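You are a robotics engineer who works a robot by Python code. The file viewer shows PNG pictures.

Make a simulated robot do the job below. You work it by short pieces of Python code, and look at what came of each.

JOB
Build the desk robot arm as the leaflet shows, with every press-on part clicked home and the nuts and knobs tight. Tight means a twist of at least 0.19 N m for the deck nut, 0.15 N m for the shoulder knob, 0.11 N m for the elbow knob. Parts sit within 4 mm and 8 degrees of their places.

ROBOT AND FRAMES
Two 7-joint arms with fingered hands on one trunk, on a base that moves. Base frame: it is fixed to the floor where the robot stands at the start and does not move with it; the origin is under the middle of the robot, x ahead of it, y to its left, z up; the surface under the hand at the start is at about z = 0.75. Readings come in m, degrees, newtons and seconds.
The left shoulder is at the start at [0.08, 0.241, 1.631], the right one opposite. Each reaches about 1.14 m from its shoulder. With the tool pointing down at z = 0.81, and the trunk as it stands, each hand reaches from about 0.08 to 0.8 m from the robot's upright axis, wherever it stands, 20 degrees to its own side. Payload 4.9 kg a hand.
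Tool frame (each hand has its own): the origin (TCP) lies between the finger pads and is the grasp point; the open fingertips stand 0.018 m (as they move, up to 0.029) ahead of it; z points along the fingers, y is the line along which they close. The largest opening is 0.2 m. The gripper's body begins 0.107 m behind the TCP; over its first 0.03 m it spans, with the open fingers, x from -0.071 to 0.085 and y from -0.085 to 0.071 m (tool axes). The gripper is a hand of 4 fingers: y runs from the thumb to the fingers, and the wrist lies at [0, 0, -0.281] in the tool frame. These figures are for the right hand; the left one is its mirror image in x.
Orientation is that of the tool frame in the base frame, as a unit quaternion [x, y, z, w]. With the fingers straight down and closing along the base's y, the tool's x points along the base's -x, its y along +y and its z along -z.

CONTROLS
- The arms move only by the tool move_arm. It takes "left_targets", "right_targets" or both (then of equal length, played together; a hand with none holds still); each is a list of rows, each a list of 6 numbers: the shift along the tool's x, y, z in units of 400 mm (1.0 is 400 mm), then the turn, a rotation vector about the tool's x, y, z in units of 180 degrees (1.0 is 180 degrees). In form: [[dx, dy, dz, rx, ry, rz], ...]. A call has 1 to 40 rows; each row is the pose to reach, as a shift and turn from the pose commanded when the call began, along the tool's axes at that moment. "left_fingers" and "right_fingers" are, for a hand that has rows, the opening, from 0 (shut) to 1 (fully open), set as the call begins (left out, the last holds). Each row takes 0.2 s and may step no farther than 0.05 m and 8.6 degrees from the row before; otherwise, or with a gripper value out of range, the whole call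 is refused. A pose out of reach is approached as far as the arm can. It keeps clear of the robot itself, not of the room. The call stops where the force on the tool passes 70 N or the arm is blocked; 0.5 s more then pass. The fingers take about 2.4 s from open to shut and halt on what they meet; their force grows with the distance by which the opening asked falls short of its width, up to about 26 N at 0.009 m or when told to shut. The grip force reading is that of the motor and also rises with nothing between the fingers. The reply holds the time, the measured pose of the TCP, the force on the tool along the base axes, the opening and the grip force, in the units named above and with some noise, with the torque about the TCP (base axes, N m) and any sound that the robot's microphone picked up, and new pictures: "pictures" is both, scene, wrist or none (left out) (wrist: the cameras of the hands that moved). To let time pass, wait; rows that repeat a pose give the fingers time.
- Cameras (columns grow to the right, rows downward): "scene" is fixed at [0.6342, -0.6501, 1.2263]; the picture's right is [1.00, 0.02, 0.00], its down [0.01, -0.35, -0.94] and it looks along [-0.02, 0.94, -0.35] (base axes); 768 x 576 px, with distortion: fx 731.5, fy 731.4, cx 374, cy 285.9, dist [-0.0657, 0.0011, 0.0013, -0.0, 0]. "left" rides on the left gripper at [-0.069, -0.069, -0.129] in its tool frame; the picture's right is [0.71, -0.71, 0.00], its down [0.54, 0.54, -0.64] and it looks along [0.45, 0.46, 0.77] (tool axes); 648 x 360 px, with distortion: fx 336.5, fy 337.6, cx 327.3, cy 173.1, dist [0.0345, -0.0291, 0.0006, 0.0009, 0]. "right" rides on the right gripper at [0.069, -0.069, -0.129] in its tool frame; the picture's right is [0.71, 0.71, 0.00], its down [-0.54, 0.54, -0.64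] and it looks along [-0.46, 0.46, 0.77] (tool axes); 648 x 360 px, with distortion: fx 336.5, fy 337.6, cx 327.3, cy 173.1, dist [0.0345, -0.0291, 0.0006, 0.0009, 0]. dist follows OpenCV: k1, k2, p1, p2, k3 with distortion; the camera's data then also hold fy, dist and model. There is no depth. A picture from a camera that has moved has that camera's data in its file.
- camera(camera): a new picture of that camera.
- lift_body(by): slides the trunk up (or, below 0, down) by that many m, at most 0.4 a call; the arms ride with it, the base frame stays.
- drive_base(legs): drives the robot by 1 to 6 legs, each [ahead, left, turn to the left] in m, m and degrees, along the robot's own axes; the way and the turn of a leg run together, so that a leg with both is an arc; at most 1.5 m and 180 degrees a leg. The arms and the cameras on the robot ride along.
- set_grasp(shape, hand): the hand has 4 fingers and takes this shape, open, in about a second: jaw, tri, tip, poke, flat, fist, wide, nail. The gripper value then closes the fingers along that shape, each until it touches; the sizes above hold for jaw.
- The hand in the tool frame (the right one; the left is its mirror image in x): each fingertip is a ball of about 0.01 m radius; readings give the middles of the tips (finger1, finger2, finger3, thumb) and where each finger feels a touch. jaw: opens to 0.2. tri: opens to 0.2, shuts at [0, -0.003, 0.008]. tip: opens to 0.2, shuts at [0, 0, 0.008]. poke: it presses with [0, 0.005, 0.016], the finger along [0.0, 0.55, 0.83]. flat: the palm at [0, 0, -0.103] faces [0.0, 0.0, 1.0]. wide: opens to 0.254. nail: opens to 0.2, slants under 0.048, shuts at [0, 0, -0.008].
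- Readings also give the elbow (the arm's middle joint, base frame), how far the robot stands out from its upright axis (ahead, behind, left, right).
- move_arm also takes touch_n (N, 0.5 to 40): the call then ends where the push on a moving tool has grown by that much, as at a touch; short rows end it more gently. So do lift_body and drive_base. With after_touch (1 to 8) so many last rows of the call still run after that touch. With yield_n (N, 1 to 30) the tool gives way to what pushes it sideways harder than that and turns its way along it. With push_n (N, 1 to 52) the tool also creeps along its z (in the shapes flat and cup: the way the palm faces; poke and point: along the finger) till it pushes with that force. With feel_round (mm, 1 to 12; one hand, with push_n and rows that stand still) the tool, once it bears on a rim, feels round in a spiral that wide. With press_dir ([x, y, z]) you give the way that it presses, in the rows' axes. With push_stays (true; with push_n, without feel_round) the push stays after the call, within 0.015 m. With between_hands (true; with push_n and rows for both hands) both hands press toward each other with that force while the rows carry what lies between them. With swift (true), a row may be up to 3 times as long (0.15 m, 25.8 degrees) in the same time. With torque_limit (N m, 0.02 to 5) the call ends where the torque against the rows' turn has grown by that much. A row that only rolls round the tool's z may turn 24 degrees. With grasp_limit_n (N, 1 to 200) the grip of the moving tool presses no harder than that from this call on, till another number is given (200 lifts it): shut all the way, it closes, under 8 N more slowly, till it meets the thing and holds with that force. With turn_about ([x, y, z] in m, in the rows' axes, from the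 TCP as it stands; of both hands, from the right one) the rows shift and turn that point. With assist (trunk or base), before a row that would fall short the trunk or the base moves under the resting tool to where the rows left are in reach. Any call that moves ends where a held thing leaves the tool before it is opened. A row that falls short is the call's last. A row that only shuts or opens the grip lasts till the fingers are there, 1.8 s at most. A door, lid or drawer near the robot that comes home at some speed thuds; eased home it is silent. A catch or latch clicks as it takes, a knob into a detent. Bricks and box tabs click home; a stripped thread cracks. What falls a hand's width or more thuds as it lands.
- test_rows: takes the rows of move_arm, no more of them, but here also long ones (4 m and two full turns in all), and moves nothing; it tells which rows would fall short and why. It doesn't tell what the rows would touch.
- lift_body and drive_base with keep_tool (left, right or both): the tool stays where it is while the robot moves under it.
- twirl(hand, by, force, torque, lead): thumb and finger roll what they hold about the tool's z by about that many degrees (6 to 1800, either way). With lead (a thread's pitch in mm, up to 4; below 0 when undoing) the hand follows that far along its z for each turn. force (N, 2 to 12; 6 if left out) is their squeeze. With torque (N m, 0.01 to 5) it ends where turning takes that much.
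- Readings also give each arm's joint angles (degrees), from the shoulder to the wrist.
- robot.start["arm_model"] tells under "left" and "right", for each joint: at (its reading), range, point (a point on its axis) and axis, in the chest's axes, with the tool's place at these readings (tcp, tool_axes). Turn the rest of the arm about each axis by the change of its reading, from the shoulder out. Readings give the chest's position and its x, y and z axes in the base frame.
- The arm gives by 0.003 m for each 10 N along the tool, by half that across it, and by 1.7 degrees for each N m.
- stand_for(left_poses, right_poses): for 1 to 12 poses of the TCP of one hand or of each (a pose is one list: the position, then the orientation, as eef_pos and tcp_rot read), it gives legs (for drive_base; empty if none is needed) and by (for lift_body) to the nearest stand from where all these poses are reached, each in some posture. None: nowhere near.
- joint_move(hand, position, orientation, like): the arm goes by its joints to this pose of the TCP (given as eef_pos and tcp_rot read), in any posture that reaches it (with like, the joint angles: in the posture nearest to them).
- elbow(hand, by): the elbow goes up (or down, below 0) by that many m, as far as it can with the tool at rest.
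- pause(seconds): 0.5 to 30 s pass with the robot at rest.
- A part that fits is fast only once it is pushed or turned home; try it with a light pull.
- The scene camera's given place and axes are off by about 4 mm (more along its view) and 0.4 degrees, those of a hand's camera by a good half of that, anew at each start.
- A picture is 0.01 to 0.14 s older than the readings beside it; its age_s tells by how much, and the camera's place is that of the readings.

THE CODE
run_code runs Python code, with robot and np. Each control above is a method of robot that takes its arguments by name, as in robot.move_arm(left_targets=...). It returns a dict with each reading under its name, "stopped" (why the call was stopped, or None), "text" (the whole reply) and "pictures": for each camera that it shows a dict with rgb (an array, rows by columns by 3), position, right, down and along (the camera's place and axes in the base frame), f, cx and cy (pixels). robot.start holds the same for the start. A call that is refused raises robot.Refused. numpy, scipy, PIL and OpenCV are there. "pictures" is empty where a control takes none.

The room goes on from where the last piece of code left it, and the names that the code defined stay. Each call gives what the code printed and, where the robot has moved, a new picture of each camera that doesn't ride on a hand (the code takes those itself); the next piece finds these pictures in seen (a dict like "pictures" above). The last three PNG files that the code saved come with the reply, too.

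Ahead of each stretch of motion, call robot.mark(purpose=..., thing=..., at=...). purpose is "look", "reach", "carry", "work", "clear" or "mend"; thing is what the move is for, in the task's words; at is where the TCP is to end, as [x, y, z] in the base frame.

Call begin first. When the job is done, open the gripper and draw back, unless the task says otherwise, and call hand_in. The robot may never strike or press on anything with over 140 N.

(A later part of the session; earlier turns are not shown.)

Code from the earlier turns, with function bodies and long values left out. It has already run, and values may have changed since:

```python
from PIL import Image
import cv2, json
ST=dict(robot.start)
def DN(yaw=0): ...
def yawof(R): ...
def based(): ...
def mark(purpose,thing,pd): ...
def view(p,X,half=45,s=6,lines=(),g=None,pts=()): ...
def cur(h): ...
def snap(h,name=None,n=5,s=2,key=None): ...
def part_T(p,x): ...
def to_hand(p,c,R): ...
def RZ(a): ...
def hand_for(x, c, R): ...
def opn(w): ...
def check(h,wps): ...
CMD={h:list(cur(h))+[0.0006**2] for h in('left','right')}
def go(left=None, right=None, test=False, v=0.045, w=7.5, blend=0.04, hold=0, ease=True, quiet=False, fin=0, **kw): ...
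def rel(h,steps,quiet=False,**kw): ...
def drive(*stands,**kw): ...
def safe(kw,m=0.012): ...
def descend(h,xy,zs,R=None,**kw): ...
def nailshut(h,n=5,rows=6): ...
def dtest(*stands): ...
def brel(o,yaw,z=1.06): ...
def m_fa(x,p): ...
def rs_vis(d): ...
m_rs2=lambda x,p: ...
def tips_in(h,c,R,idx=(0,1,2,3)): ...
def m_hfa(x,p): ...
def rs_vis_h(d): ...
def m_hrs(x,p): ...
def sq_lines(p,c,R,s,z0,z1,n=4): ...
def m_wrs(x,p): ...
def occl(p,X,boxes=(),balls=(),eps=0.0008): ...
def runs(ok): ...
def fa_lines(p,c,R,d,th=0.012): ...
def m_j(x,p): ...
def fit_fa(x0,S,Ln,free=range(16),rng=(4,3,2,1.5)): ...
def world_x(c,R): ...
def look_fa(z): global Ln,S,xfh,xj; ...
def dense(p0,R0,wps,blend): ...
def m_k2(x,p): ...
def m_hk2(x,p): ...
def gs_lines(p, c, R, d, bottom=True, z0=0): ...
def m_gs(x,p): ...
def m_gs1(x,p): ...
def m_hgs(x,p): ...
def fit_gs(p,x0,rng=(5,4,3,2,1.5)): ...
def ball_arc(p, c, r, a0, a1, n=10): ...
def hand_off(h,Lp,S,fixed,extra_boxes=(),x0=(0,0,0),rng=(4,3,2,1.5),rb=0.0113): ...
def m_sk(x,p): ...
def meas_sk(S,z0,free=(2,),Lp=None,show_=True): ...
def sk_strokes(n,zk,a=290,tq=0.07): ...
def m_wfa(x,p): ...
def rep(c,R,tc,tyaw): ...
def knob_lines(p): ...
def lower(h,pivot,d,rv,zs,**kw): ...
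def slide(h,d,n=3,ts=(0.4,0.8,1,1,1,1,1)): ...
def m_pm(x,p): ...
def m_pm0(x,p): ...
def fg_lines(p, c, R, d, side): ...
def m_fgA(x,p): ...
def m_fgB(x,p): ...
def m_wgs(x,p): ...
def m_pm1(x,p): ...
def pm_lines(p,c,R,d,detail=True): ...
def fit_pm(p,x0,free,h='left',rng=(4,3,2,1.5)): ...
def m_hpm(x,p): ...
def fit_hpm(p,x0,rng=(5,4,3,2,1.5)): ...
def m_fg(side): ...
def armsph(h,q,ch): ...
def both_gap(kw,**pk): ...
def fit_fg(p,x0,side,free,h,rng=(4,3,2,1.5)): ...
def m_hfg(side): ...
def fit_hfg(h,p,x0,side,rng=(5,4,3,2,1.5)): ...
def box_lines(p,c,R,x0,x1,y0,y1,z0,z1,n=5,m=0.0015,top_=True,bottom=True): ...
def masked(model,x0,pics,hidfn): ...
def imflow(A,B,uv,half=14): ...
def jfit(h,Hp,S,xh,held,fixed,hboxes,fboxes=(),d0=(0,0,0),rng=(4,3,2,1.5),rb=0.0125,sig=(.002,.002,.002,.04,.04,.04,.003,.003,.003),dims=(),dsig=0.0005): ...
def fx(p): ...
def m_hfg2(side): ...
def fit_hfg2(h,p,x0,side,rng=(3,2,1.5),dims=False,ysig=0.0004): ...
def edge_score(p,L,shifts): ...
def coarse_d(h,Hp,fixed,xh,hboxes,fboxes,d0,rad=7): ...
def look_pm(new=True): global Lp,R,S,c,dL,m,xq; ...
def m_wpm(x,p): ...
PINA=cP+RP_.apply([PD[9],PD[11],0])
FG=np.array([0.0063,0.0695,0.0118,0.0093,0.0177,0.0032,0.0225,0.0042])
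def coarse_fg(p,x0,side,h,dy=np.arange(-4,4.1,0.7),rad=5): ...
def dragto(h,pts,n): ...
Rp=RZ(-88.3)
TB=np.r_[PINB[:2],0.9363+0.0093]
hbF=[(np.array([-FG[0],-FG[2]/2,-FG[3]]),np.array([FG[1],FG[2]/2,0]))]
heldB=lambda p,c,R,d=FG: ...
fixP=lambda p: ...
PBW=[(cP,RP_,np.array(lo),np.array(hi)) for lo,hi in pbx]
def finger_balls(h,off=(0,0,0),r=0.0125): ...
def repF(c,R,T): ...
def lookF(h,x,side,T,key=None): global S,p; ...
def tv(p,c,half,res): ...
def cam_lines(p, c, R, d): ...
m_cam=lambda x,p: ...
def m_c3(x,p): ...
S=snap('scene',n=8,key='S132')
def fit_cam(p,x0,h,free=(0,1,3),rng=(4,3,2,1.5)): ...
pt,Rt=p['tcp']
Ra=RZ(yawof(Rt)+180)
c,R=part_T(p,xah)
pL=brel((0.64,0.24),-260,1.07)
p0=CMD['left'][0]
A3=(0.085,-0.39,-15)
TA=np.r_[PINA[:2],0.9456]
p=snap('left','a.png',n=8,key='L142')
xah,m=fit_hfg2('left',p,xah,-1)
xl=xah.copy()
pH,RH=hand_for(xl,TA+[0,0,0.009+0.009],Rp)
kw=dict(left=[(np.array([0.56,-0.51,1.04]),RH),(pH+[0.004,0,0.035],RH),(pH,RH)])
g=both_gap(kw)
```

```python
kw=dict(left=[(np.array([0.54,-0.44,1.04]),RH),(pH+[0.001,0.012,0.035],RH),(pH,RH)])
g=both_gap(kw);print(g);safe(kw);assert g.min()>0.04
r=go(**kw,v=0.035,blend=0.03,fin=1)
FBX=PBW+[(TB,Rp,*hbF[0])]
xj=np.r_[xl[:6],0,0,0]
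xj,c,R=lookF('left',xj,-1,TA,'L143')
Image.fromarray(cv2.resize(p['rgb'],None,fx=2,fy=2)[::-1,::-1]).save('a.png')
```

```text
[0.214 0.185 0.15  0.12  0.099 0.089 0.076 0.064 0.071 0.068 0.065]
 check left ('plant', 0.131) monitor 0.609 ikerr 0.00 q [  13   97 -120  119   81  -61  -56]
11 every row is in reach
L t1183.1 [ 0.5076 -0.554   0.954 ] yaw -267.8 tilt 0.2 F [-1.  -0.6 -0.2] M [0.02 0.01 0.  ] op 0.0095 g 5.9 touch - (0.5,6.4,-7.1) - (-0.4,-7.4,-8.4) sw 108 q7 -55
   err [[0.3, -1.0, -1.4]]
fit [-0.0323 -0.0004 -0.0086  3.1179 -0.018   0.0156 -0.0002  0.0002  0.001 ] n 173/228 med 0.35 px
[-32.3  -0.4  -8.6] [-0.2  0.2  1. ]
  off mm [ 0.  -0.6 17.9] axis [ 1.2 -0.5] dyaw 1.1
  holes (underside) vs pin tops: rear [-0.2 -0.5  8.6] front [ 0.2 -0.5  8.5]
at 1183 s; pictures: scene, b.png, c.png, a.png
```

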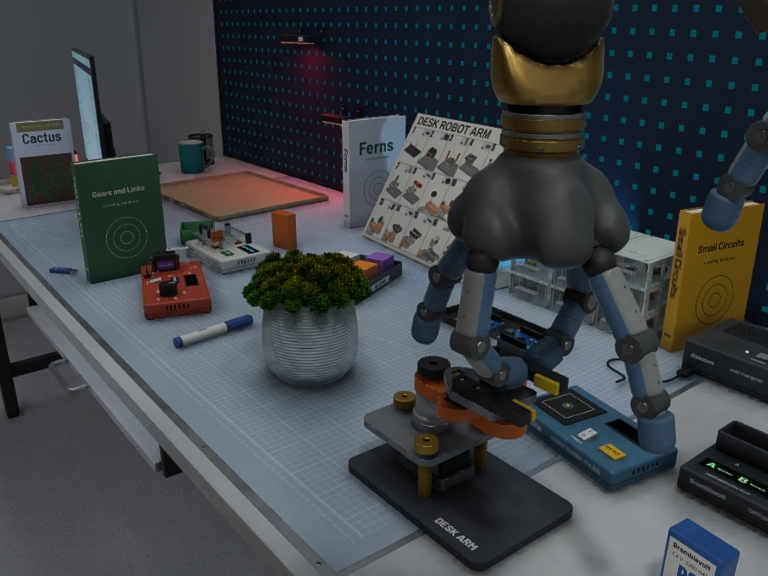

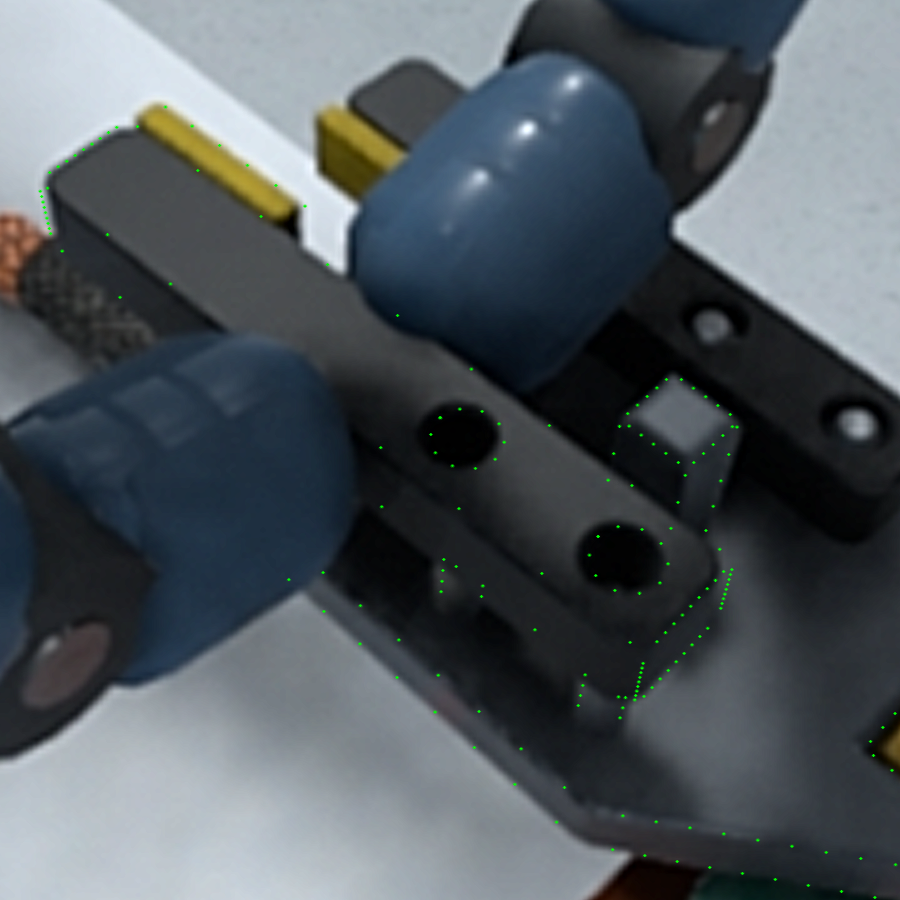

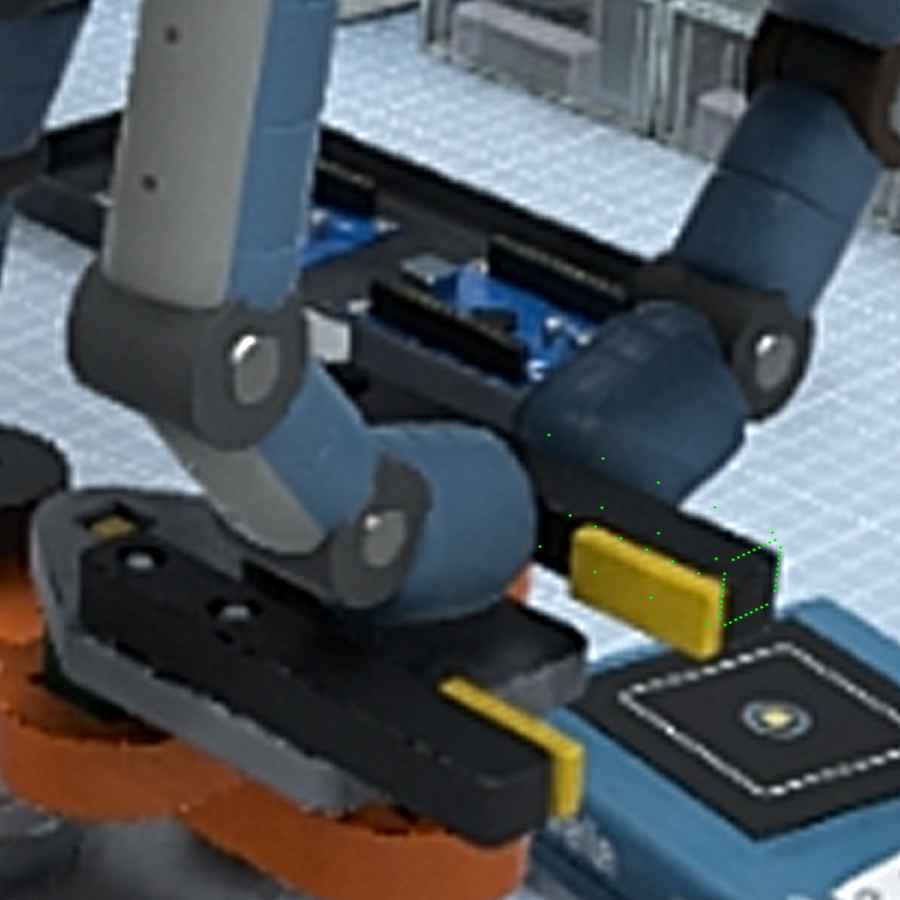

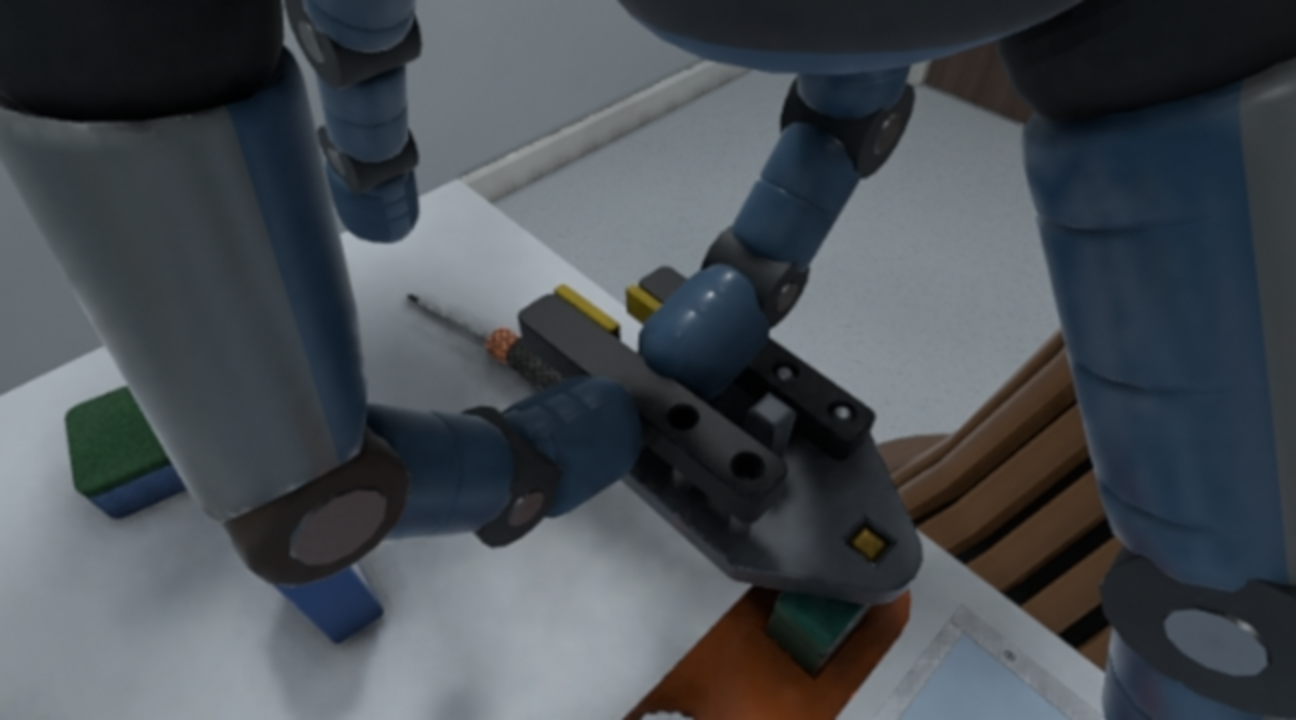

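```python
x=xj.copy();x[:3]=[-0.0318,0.0,-0.0074];x[8]=0.0
held=lambda p,c,R,d=FG:fg_lines(p,c,R,d,-1)[:-1]
xj2,c,R,m=jfit('left',p,S,x,held,fixP,hbF,FBX,d0=x[6:9],rb=0.013,rng=(2.5,2,1.5))
print((xj2[:3]*1e3).round(1),(xj2[6:9]*1e3).round(1));repF(c,R,TA)
Image.fromarray(view(p,c+R.apply([0.02,0,-0.005]),half=90,s=5,lines=m(xj2,p))).save('b.png')
Image.fromarray(view(S,c+R.apply([0.04,0,-0.005]),half=56,s=8,lines=m(xj2,S),g=2)).save('c.png')
```

```text
fit [-0.0309  0.0007 -0.0066  3.1325 -0.0072  0.0051 -0.0004  0.0002  0.0007] n 166/216 med 0.31 px
[-30.9   0.7  -6.6] [-0.4  0.2  0.7]
  off mm [-1.2 -2.  15.7] axis [ 0.3 -0.1] dyaw 0.7
  holes (underside) vs pin tops: rear [-1.2 -2.   6.4] front [-1.  -2.   6.3]
at 1183 s; pictures: b.png, c.png
```

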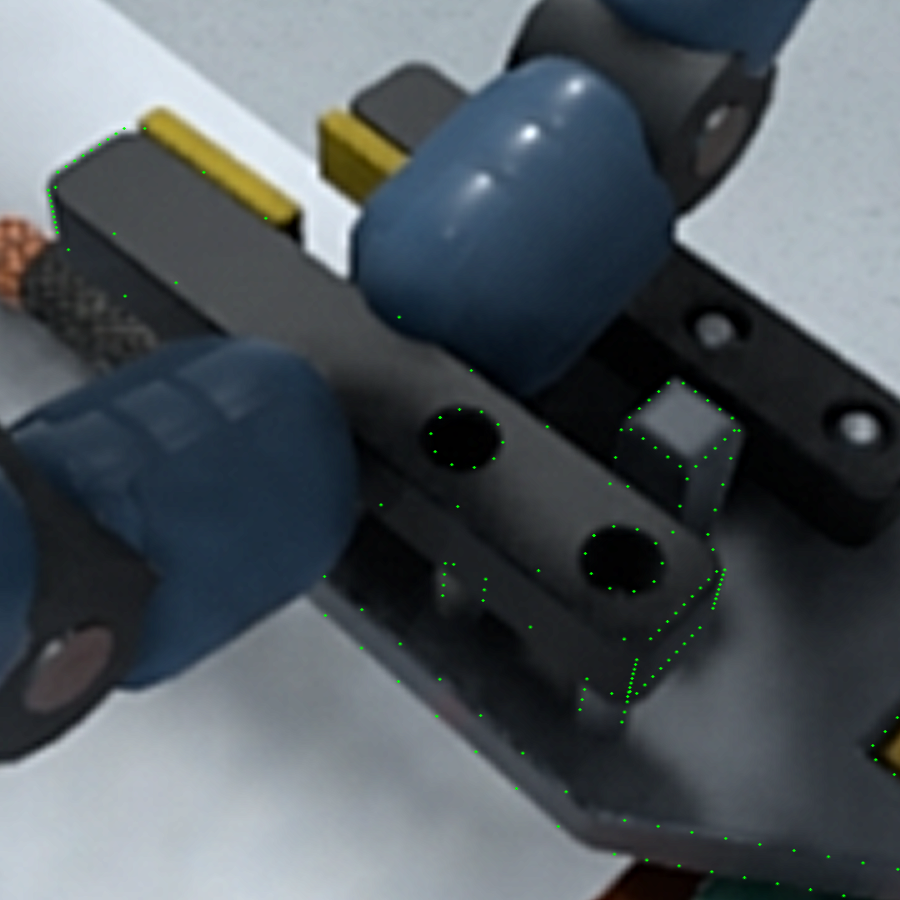

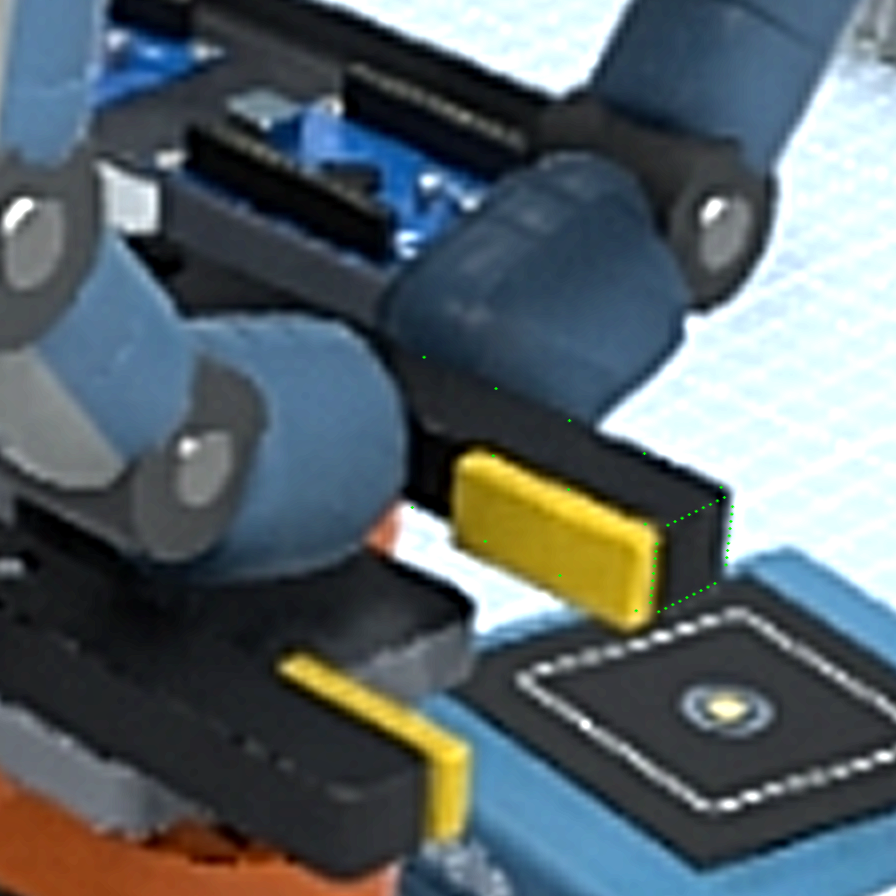

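```python
print(CMD['left'][0],cur('left')[0])
mark('work','black finger',cur('left')[0]-[0,0,0.014])
r=lower('left',c,(0.001,0.0016),(0,0,-0.7),[0.0015,0.003,0.004,0.004],touch_n=2)
def lookF(h,x,side,T,key=None,rng=(2.5,2,1.5)):
    global p,S
    p=snap(h,key=key);S=snap('scene');held=lambda p,c,R,d=FG:fg_lines(p,c,R,d,side)[:-1]
    xj,c,R,m=jfit(h,p,S,x,held,fixP,hbF,FBX,d0=x[6:9],rb=0.013,rng=rng)
    print((xj[:3]*1e3).round(1),(xj[6:9]*1e3).round(1));repF(c,R,T)
    Image.fromarray(view(p,c+R.apply([0.02,0,-0.005]),half=90,s=5,lines=m(xj,p))).save('b.png')
    Image.fromarray(view(S,c+R.apply([0.035,0,-0.005]),half=56,s=8,lines=m(xj,S),g=1.8)).save('c.png')
    return xj,c,R
xj,c,R=lookF('left',xj2,-1,TA,'L144')
```

```text
[ 0.5075 -0.5537  0.9545] [ 0.5076 -0.554   0.954 ]
L t1184.0 [ 0.5094 -0.5518  0.9497] yaw -268.8 tilt 0.3 F [-0.1  0.1  0.5] M [-0.02  0.02 -0.01] op 0.0095 g 5.9 touch - (-0.3,6.2,-7.1) - (0.3,-7.3,-8.4) sw 108 q7 -57
fit [-0.0309  0.0009 -0.0063  3.1616 -0.0082  0.0014 -0.0006  0.0001  0.0021] n 166/211 med 0.32 px
[-30.9   0.9  -6.3] [-0.6  0.1  2.1]
  off mm [ 0.6  0.1 12.5] axis [-1.4 -0.1] dyaw -0.2
  holes (underside) vs pin tops: rear [0.9 0.1 3.2] front [0.8 0.1 3.2]
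at 1184 s; pictures: scene, b.png, c.png
```

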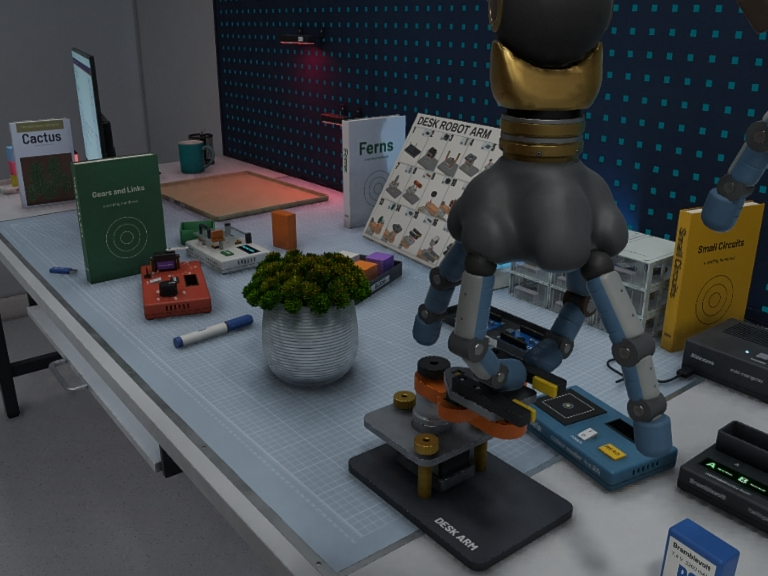

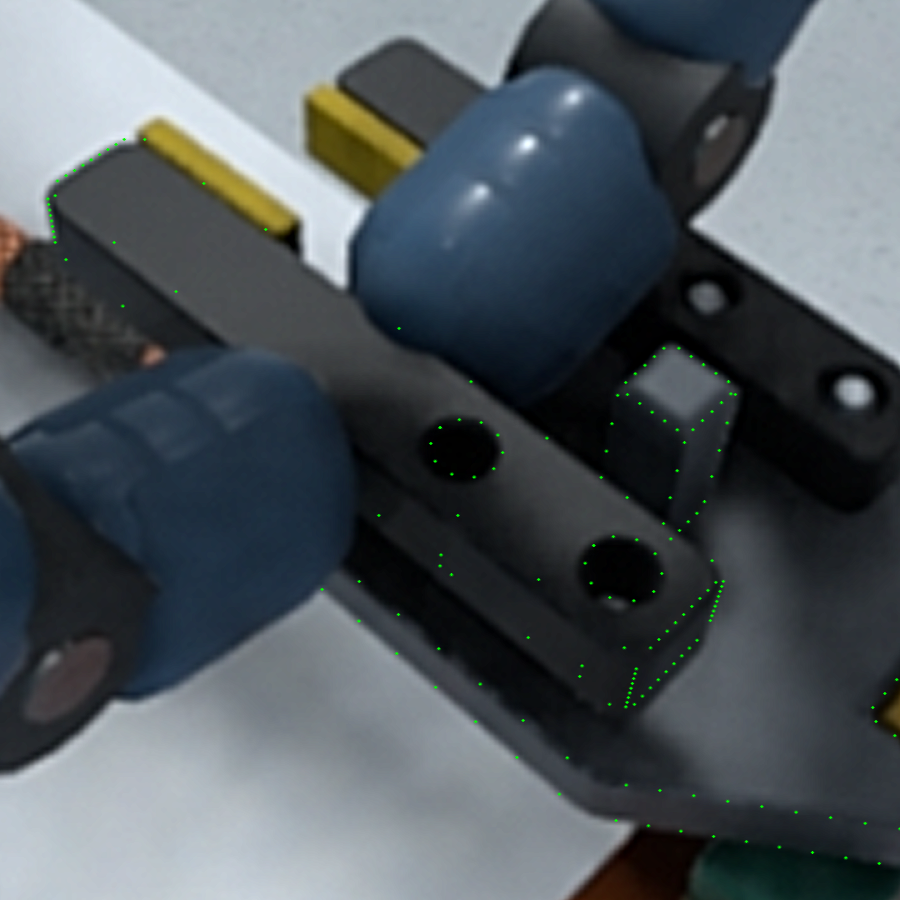

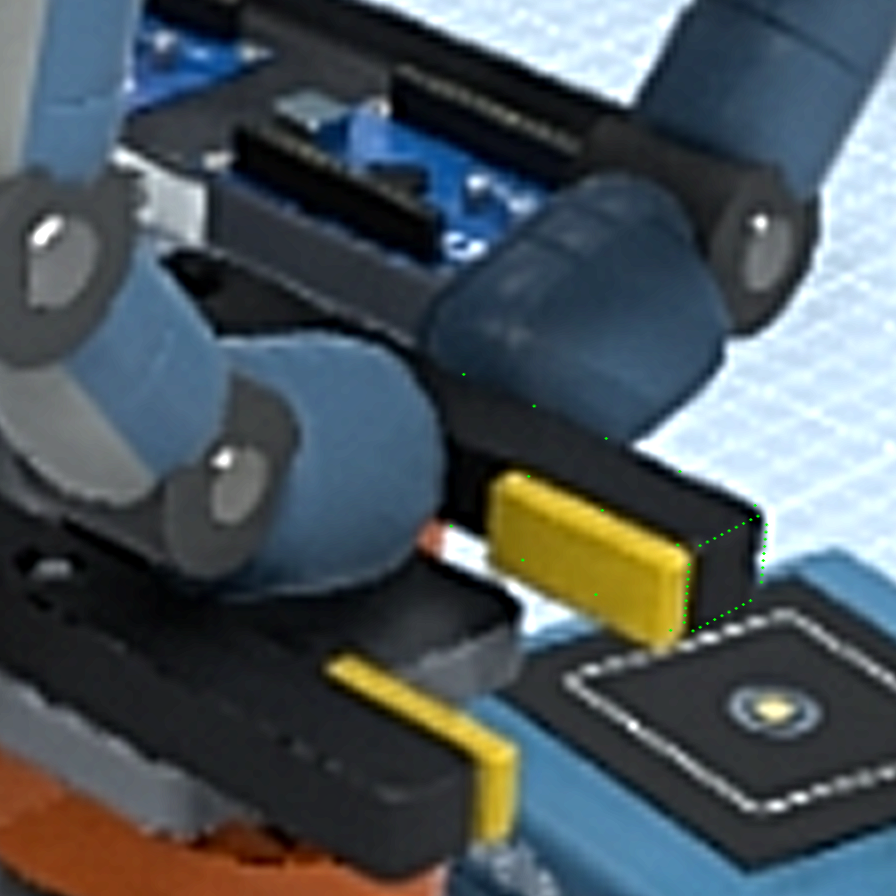

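```python
r=lower('left',c,(-0.0008,-0.0001),(0,0,0),[0.0008,0.002,0.0034,0.0048,0.0063,0.0078],touch_n=1.5)
xj,c,R=lookF('left',xj,-1,TA,'L145')
```

```text
STOPPED: stopped in row 6 (left hand): the force on the tool changed by as much as was asked; the commanded pose now lies on the row's line, as far along as the tool got
L t1185.9 [ 0.5075 -0.5515  0.9433] yaw -268.8 tilt 0.3 F [ 0.6 -0.1 -0.7] M [-0.01  0.01  0.  ] op 0.0106 g 6.2 touch - (-0.6,7.0,-7.8) - (0.1,-6.6,-9.1) sw 108 q7 -56
fit [-0.0308  0.0004 -0.0064  3.1034 -0.0039 -0.0086 -0.0002 -0.0003  0.0019] n 177/215 med 0.33 px
[-30.8   0.4  -6.4] [-0.2 -0.3  1.9]
  off mm [-0.4 -0.1  6. ] axis [1.9 0.4] dyaw -0.4
  holes (underside) vs pin tops: rear [-0.7 -0.2 -3.3] front [-0.8 -0.2 -3.2]
at 1186 s; pictures: scene, b.png, c.png
```

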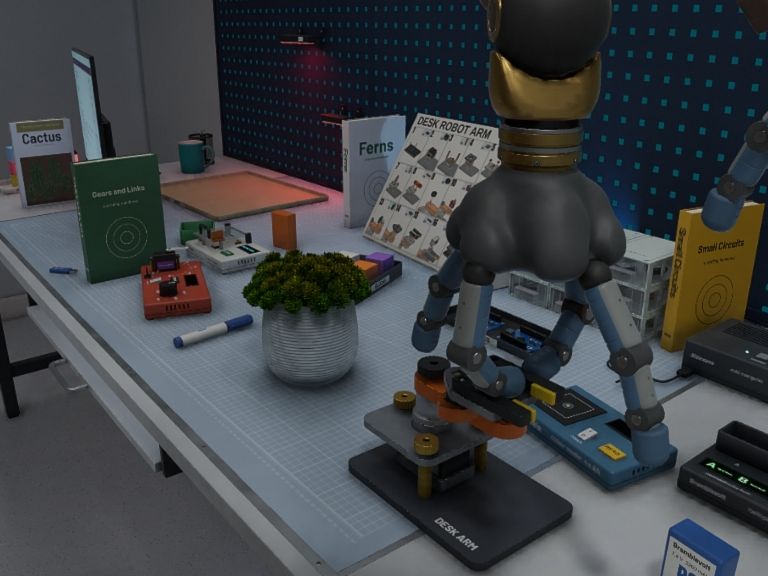

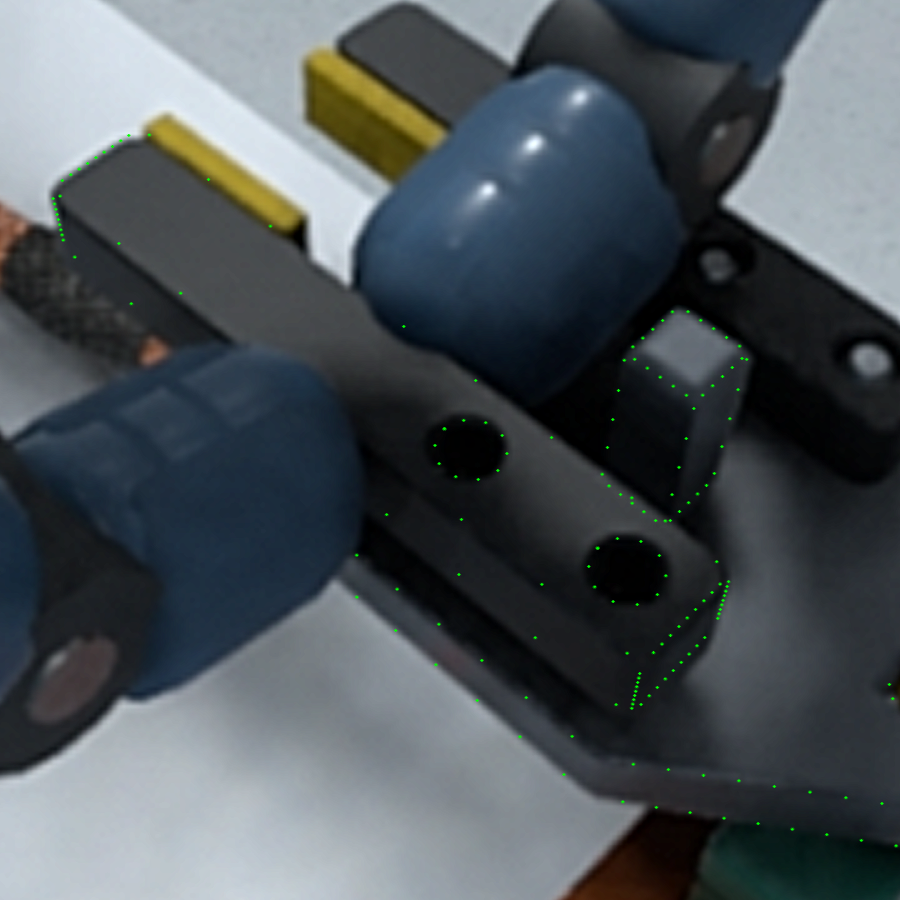

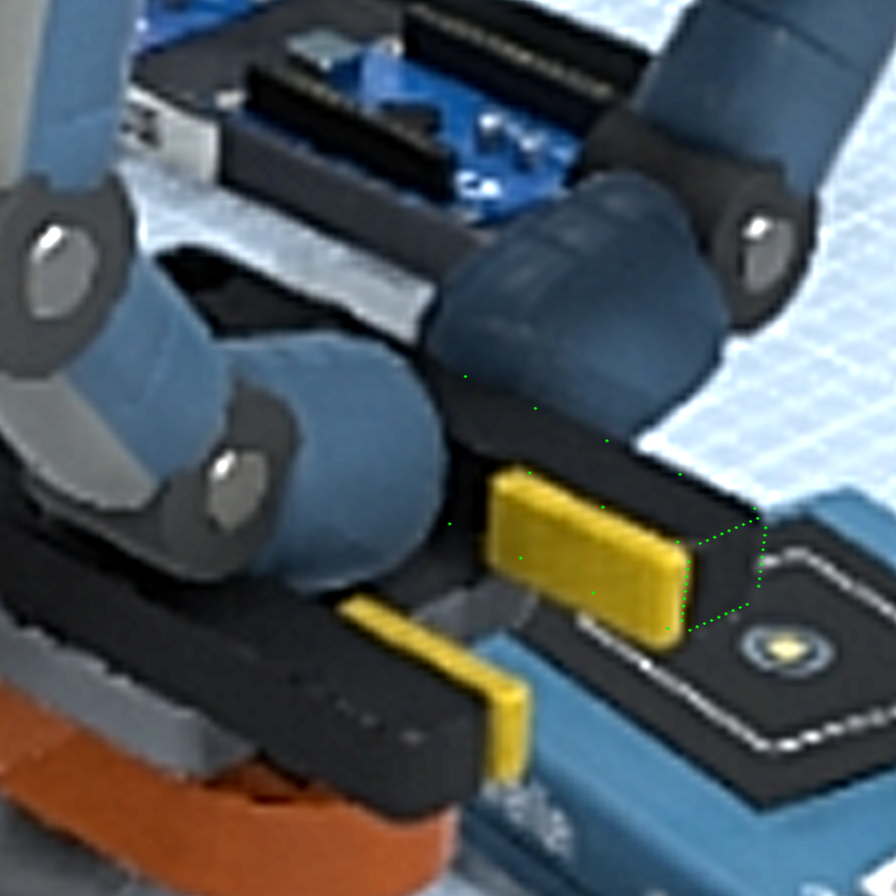

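```python
r=lower('left',c,(0.0007,0.0001),(0,0,0),[0.0008,0.0016,0.0024,0.0032,0.004],touch_n=3)
print(ST['left_fingertips'])
xj,c,R=lookF('left',xj,-1,TA,'L146')
```

```text
STOPPED: stopped in row 4 (left hand): the force on the tool changed by as much as was asked; the commanded pose now lies on the row's line, as far along as the tool got
L t1187.3 [ 0.5094 -0.5511  0.9443] yaw -268.7 tilt 0.2 F [-0.4  0.6  0.7] M [0.   0.02 0.  ] op 0.0106 g 6.1 touch - (-0.5,10.7,-8.0) - (0.1,-7.3,-9.4) sw 107 q7 -57
[[-0.1164, 0.0002, 0.0067], [0.0001, 0.0141, -0.0089], [0.1167, -0.0001, 0.006], [0.0003, -0.015, -0.0089]]
fit [-0.0307  0.0008 -0.0061  3.1458 -0.0366 -0.0213 -0.0015 -0.0006  0.0003] n 178/216 med 0.31 px
[-30.7   0.8  -6.1] [-1.5 -0.6  0.3]
  off mm [-0.1  0.   5. ] axis [-0.4  0.8] dyaw 0.9
  holes (underside) vs pin tops: rear [-0.  -0.1 -4.3] front [ 0.3 -0.1 -4. ]
at 1187 s; pictures: scene, b.png, c.png
```

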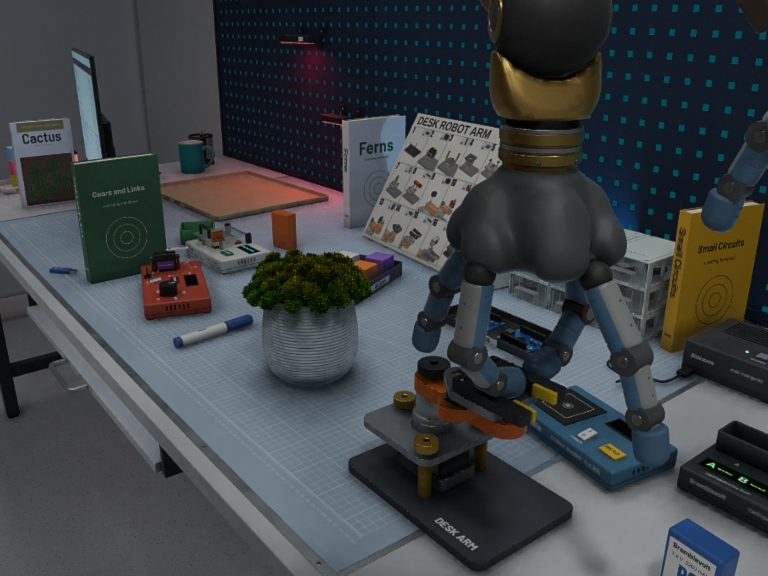

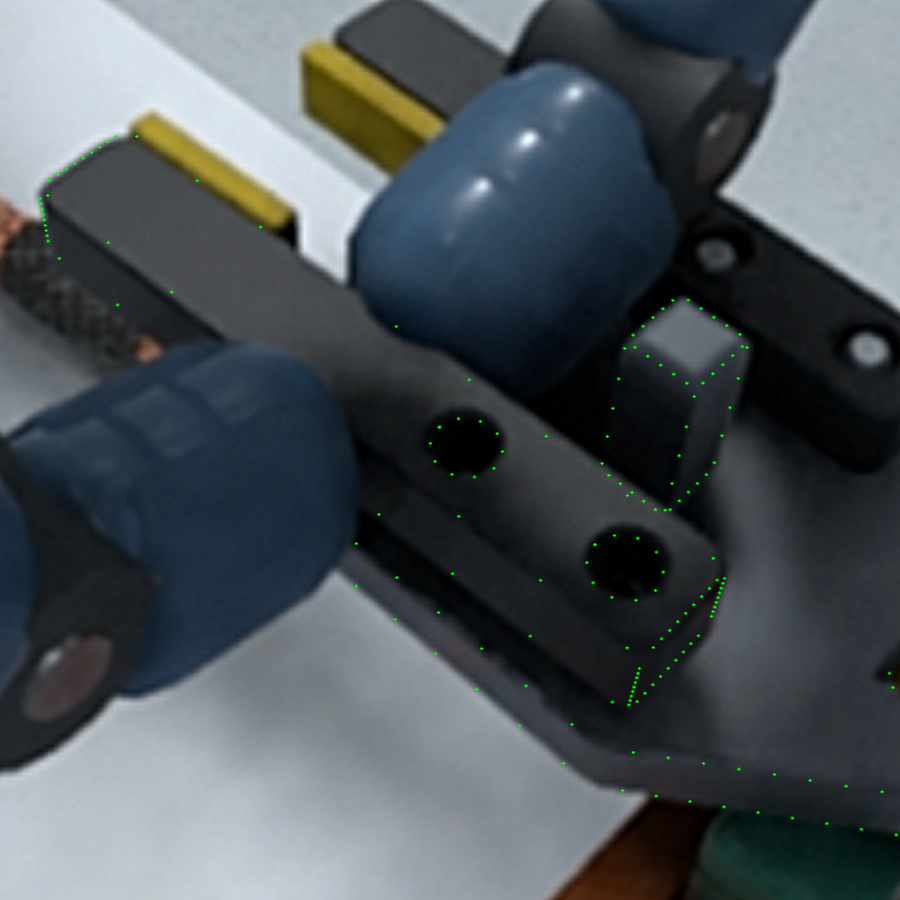

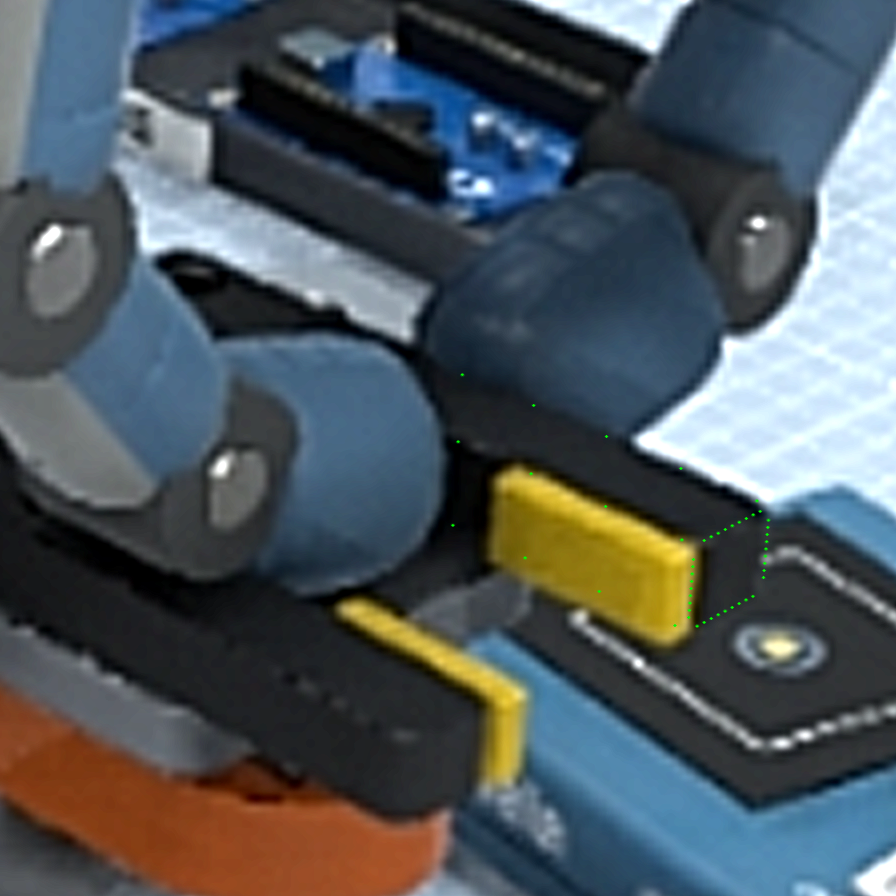

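```python
mark('clear','black finger',CMD['left'][0]+[0,0,0.03])
r=rel('left',[(0,0,0.0008),(0,0,0.0014),(0,0,0.002),(0,0,0.002),(0,0,0.003),(0,0,0.009),(0,0,0.018),(0,0,0.028)],left_fingers=opn(0.017))
p=snap('left','a.png',key='L147');S=snap('scene',n=8)
Lb=lambda q:fg_lines(q,TB,Rp,FG,1)+fg_lines(q,TA,Rp,FG,-1)
Image.fromarray(view(p,TA+[-0.015,-0.015,0],half=90,s=5,lines=Lb(p))).save('b.png')
Image.fromarray(view(S,TB+[0.02,-0.02,0],half=64,s=7,lines=Lb(S),g=1.8)).save('c.png')
```

```text
L t1189.9 [ 0.5087 -0.5501  0.971 ] yaw -268.8 tilt 0.3 F [-0.2  0.5 -0.2] M [ 0.02 -0.01 -0.01] op 0.0168 g 0.0  sw 107 q7 -57
at 1190 s; pictures: scene, a.png, b.png, c.png
```

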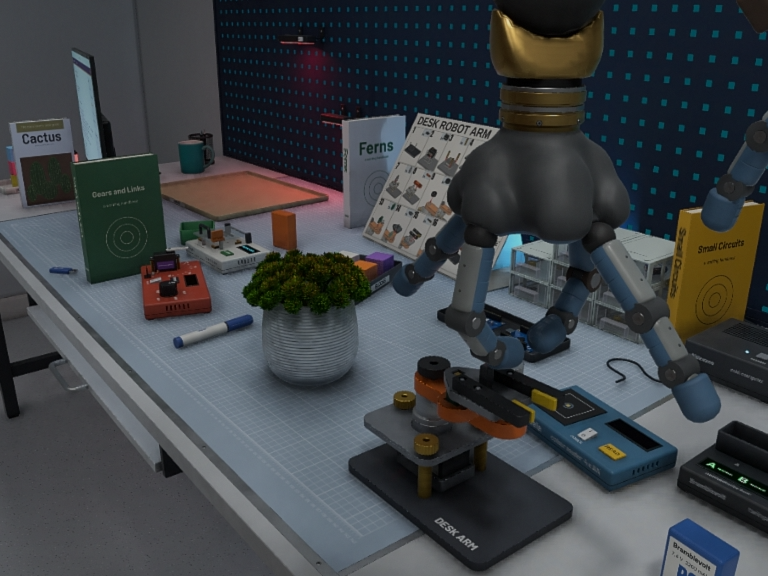

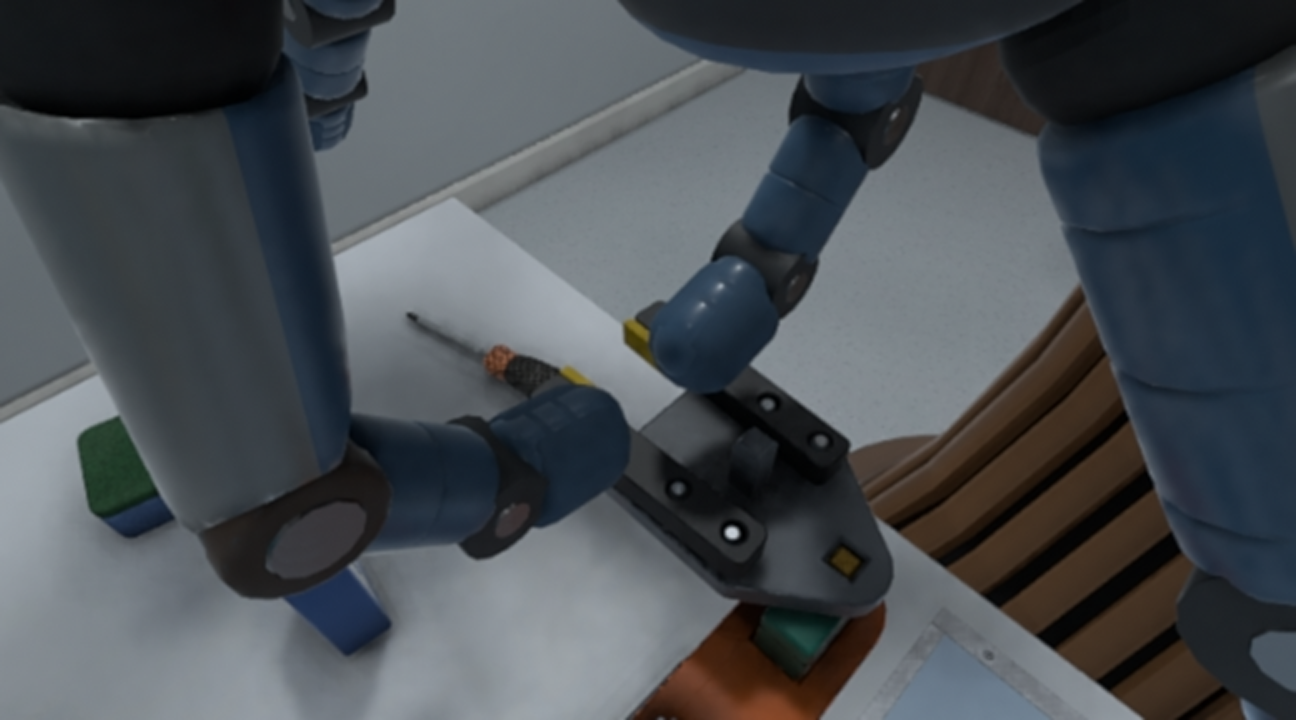

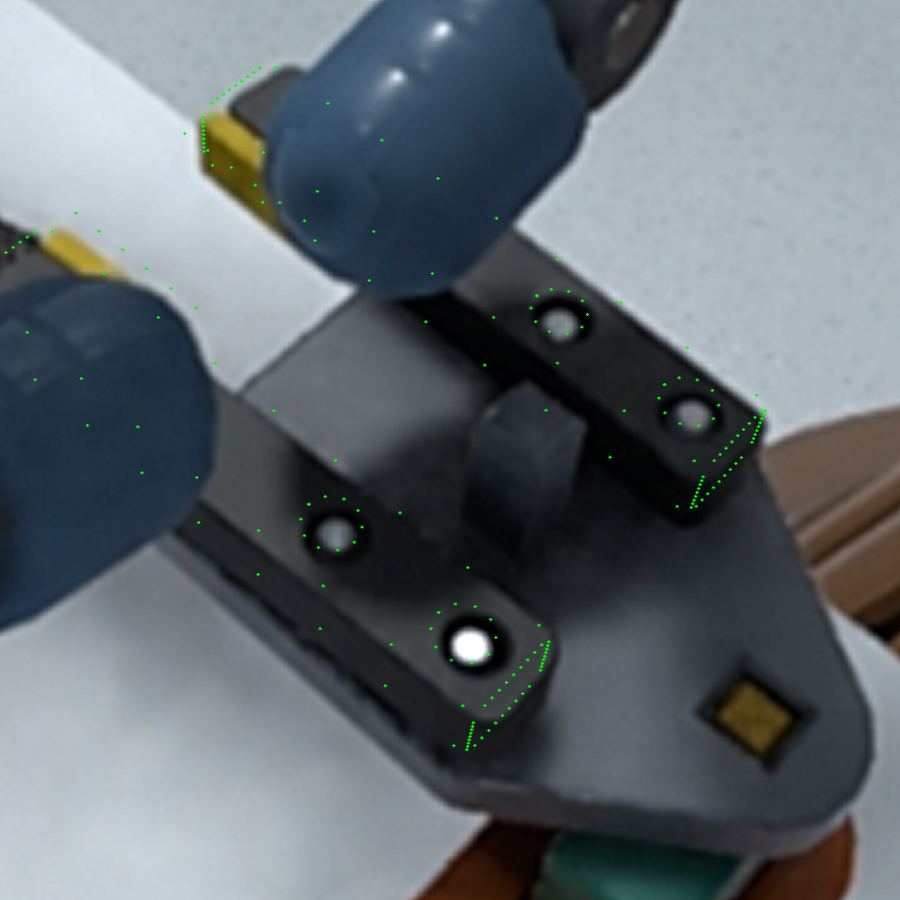

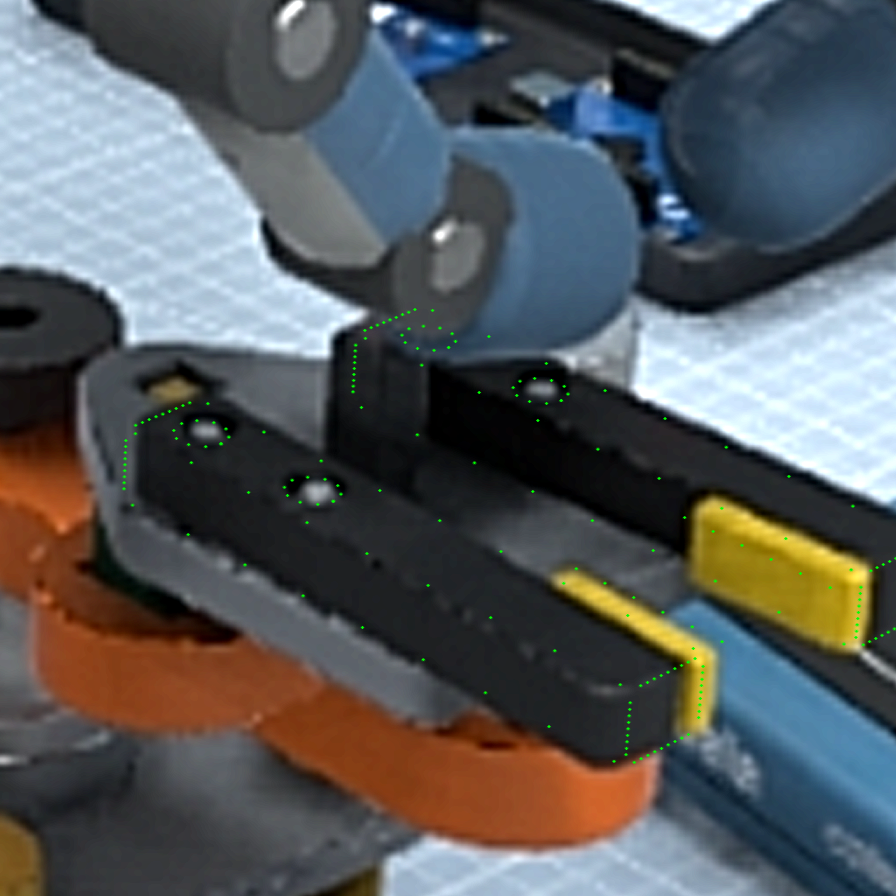

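```python
pc=(TA+TB)/2+Rp.apply([0.0088,0,0]);print(pc)
mark('work','black fingers',[pc[0],pc[1],0.947])
xy=pc[:2]+[0.0008,0.0002];c0=CMD['left'][0]
r=rel('left',[np.r_[(xy-c0[:2])*t_,z-c0[2],0,0,0.4*t_] for t_,z in((0.3,0.972),(0.7,0.970),(0.95,0.966),(1,0.961),(1,0.957),(1,0.955))],left_fingers=opn(0.0205))
print(tips_in('left',pc,Rp))
r=descend('left',xy,[0.953,0.951,0.949,0.9475,0.946,0.945,0.944,0.943],touch_n=3)
print(tips_in('left',pc,Rp))
p=snap('left','a.png',key='L148');S=snap('scene',n=4)
Image.fromarray(view(S,TB+[0.02,-0.02,0],half=64,s=7,g=1.8)).save('c.png')
```

```text
[ 0.4876 -0.5303  0.9456]
L t1191.6 [ 0.4877 -0.531   0.9549] yaw -268.2 tilt 0.0 F [ 0.8 -0.5 -0.4] M [-0.01  0.01 -0.01] op 0.0204 g 0.1  sw 107 q7 -53
[[-145.7   -0.4   22.4]
 [   0.5  -19.7   17.8]
 [ 146.6    0.3   22.3]
 [   0.5   20.8   16.5]]
STOPPED: stopped in row 6 (left hand): the force on the tool changed by as much as was asked; the commanded pose now lies on the row's line, as far along as the tool got
L t1193.4 [ 0.4881 -0.5308  0.9492] yaw -268.2 tilt 0.2 F [0.7 0.6 2.4] M [ 0.03 -0.05  0.02] op 0.021 g 0.1 touch - (-0.2,19.7,0.4) - (0.2,-20.6,1.2) sw 107 q7 -53
[[-145.9   -0.2   16.9]
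 [   0.4  -19.3   12.2]
 [ 146.4    1.    16.5]
 [   0.4   21.2   10.9]]
at 1193 s; pictures: scene, a.png, c.png
```

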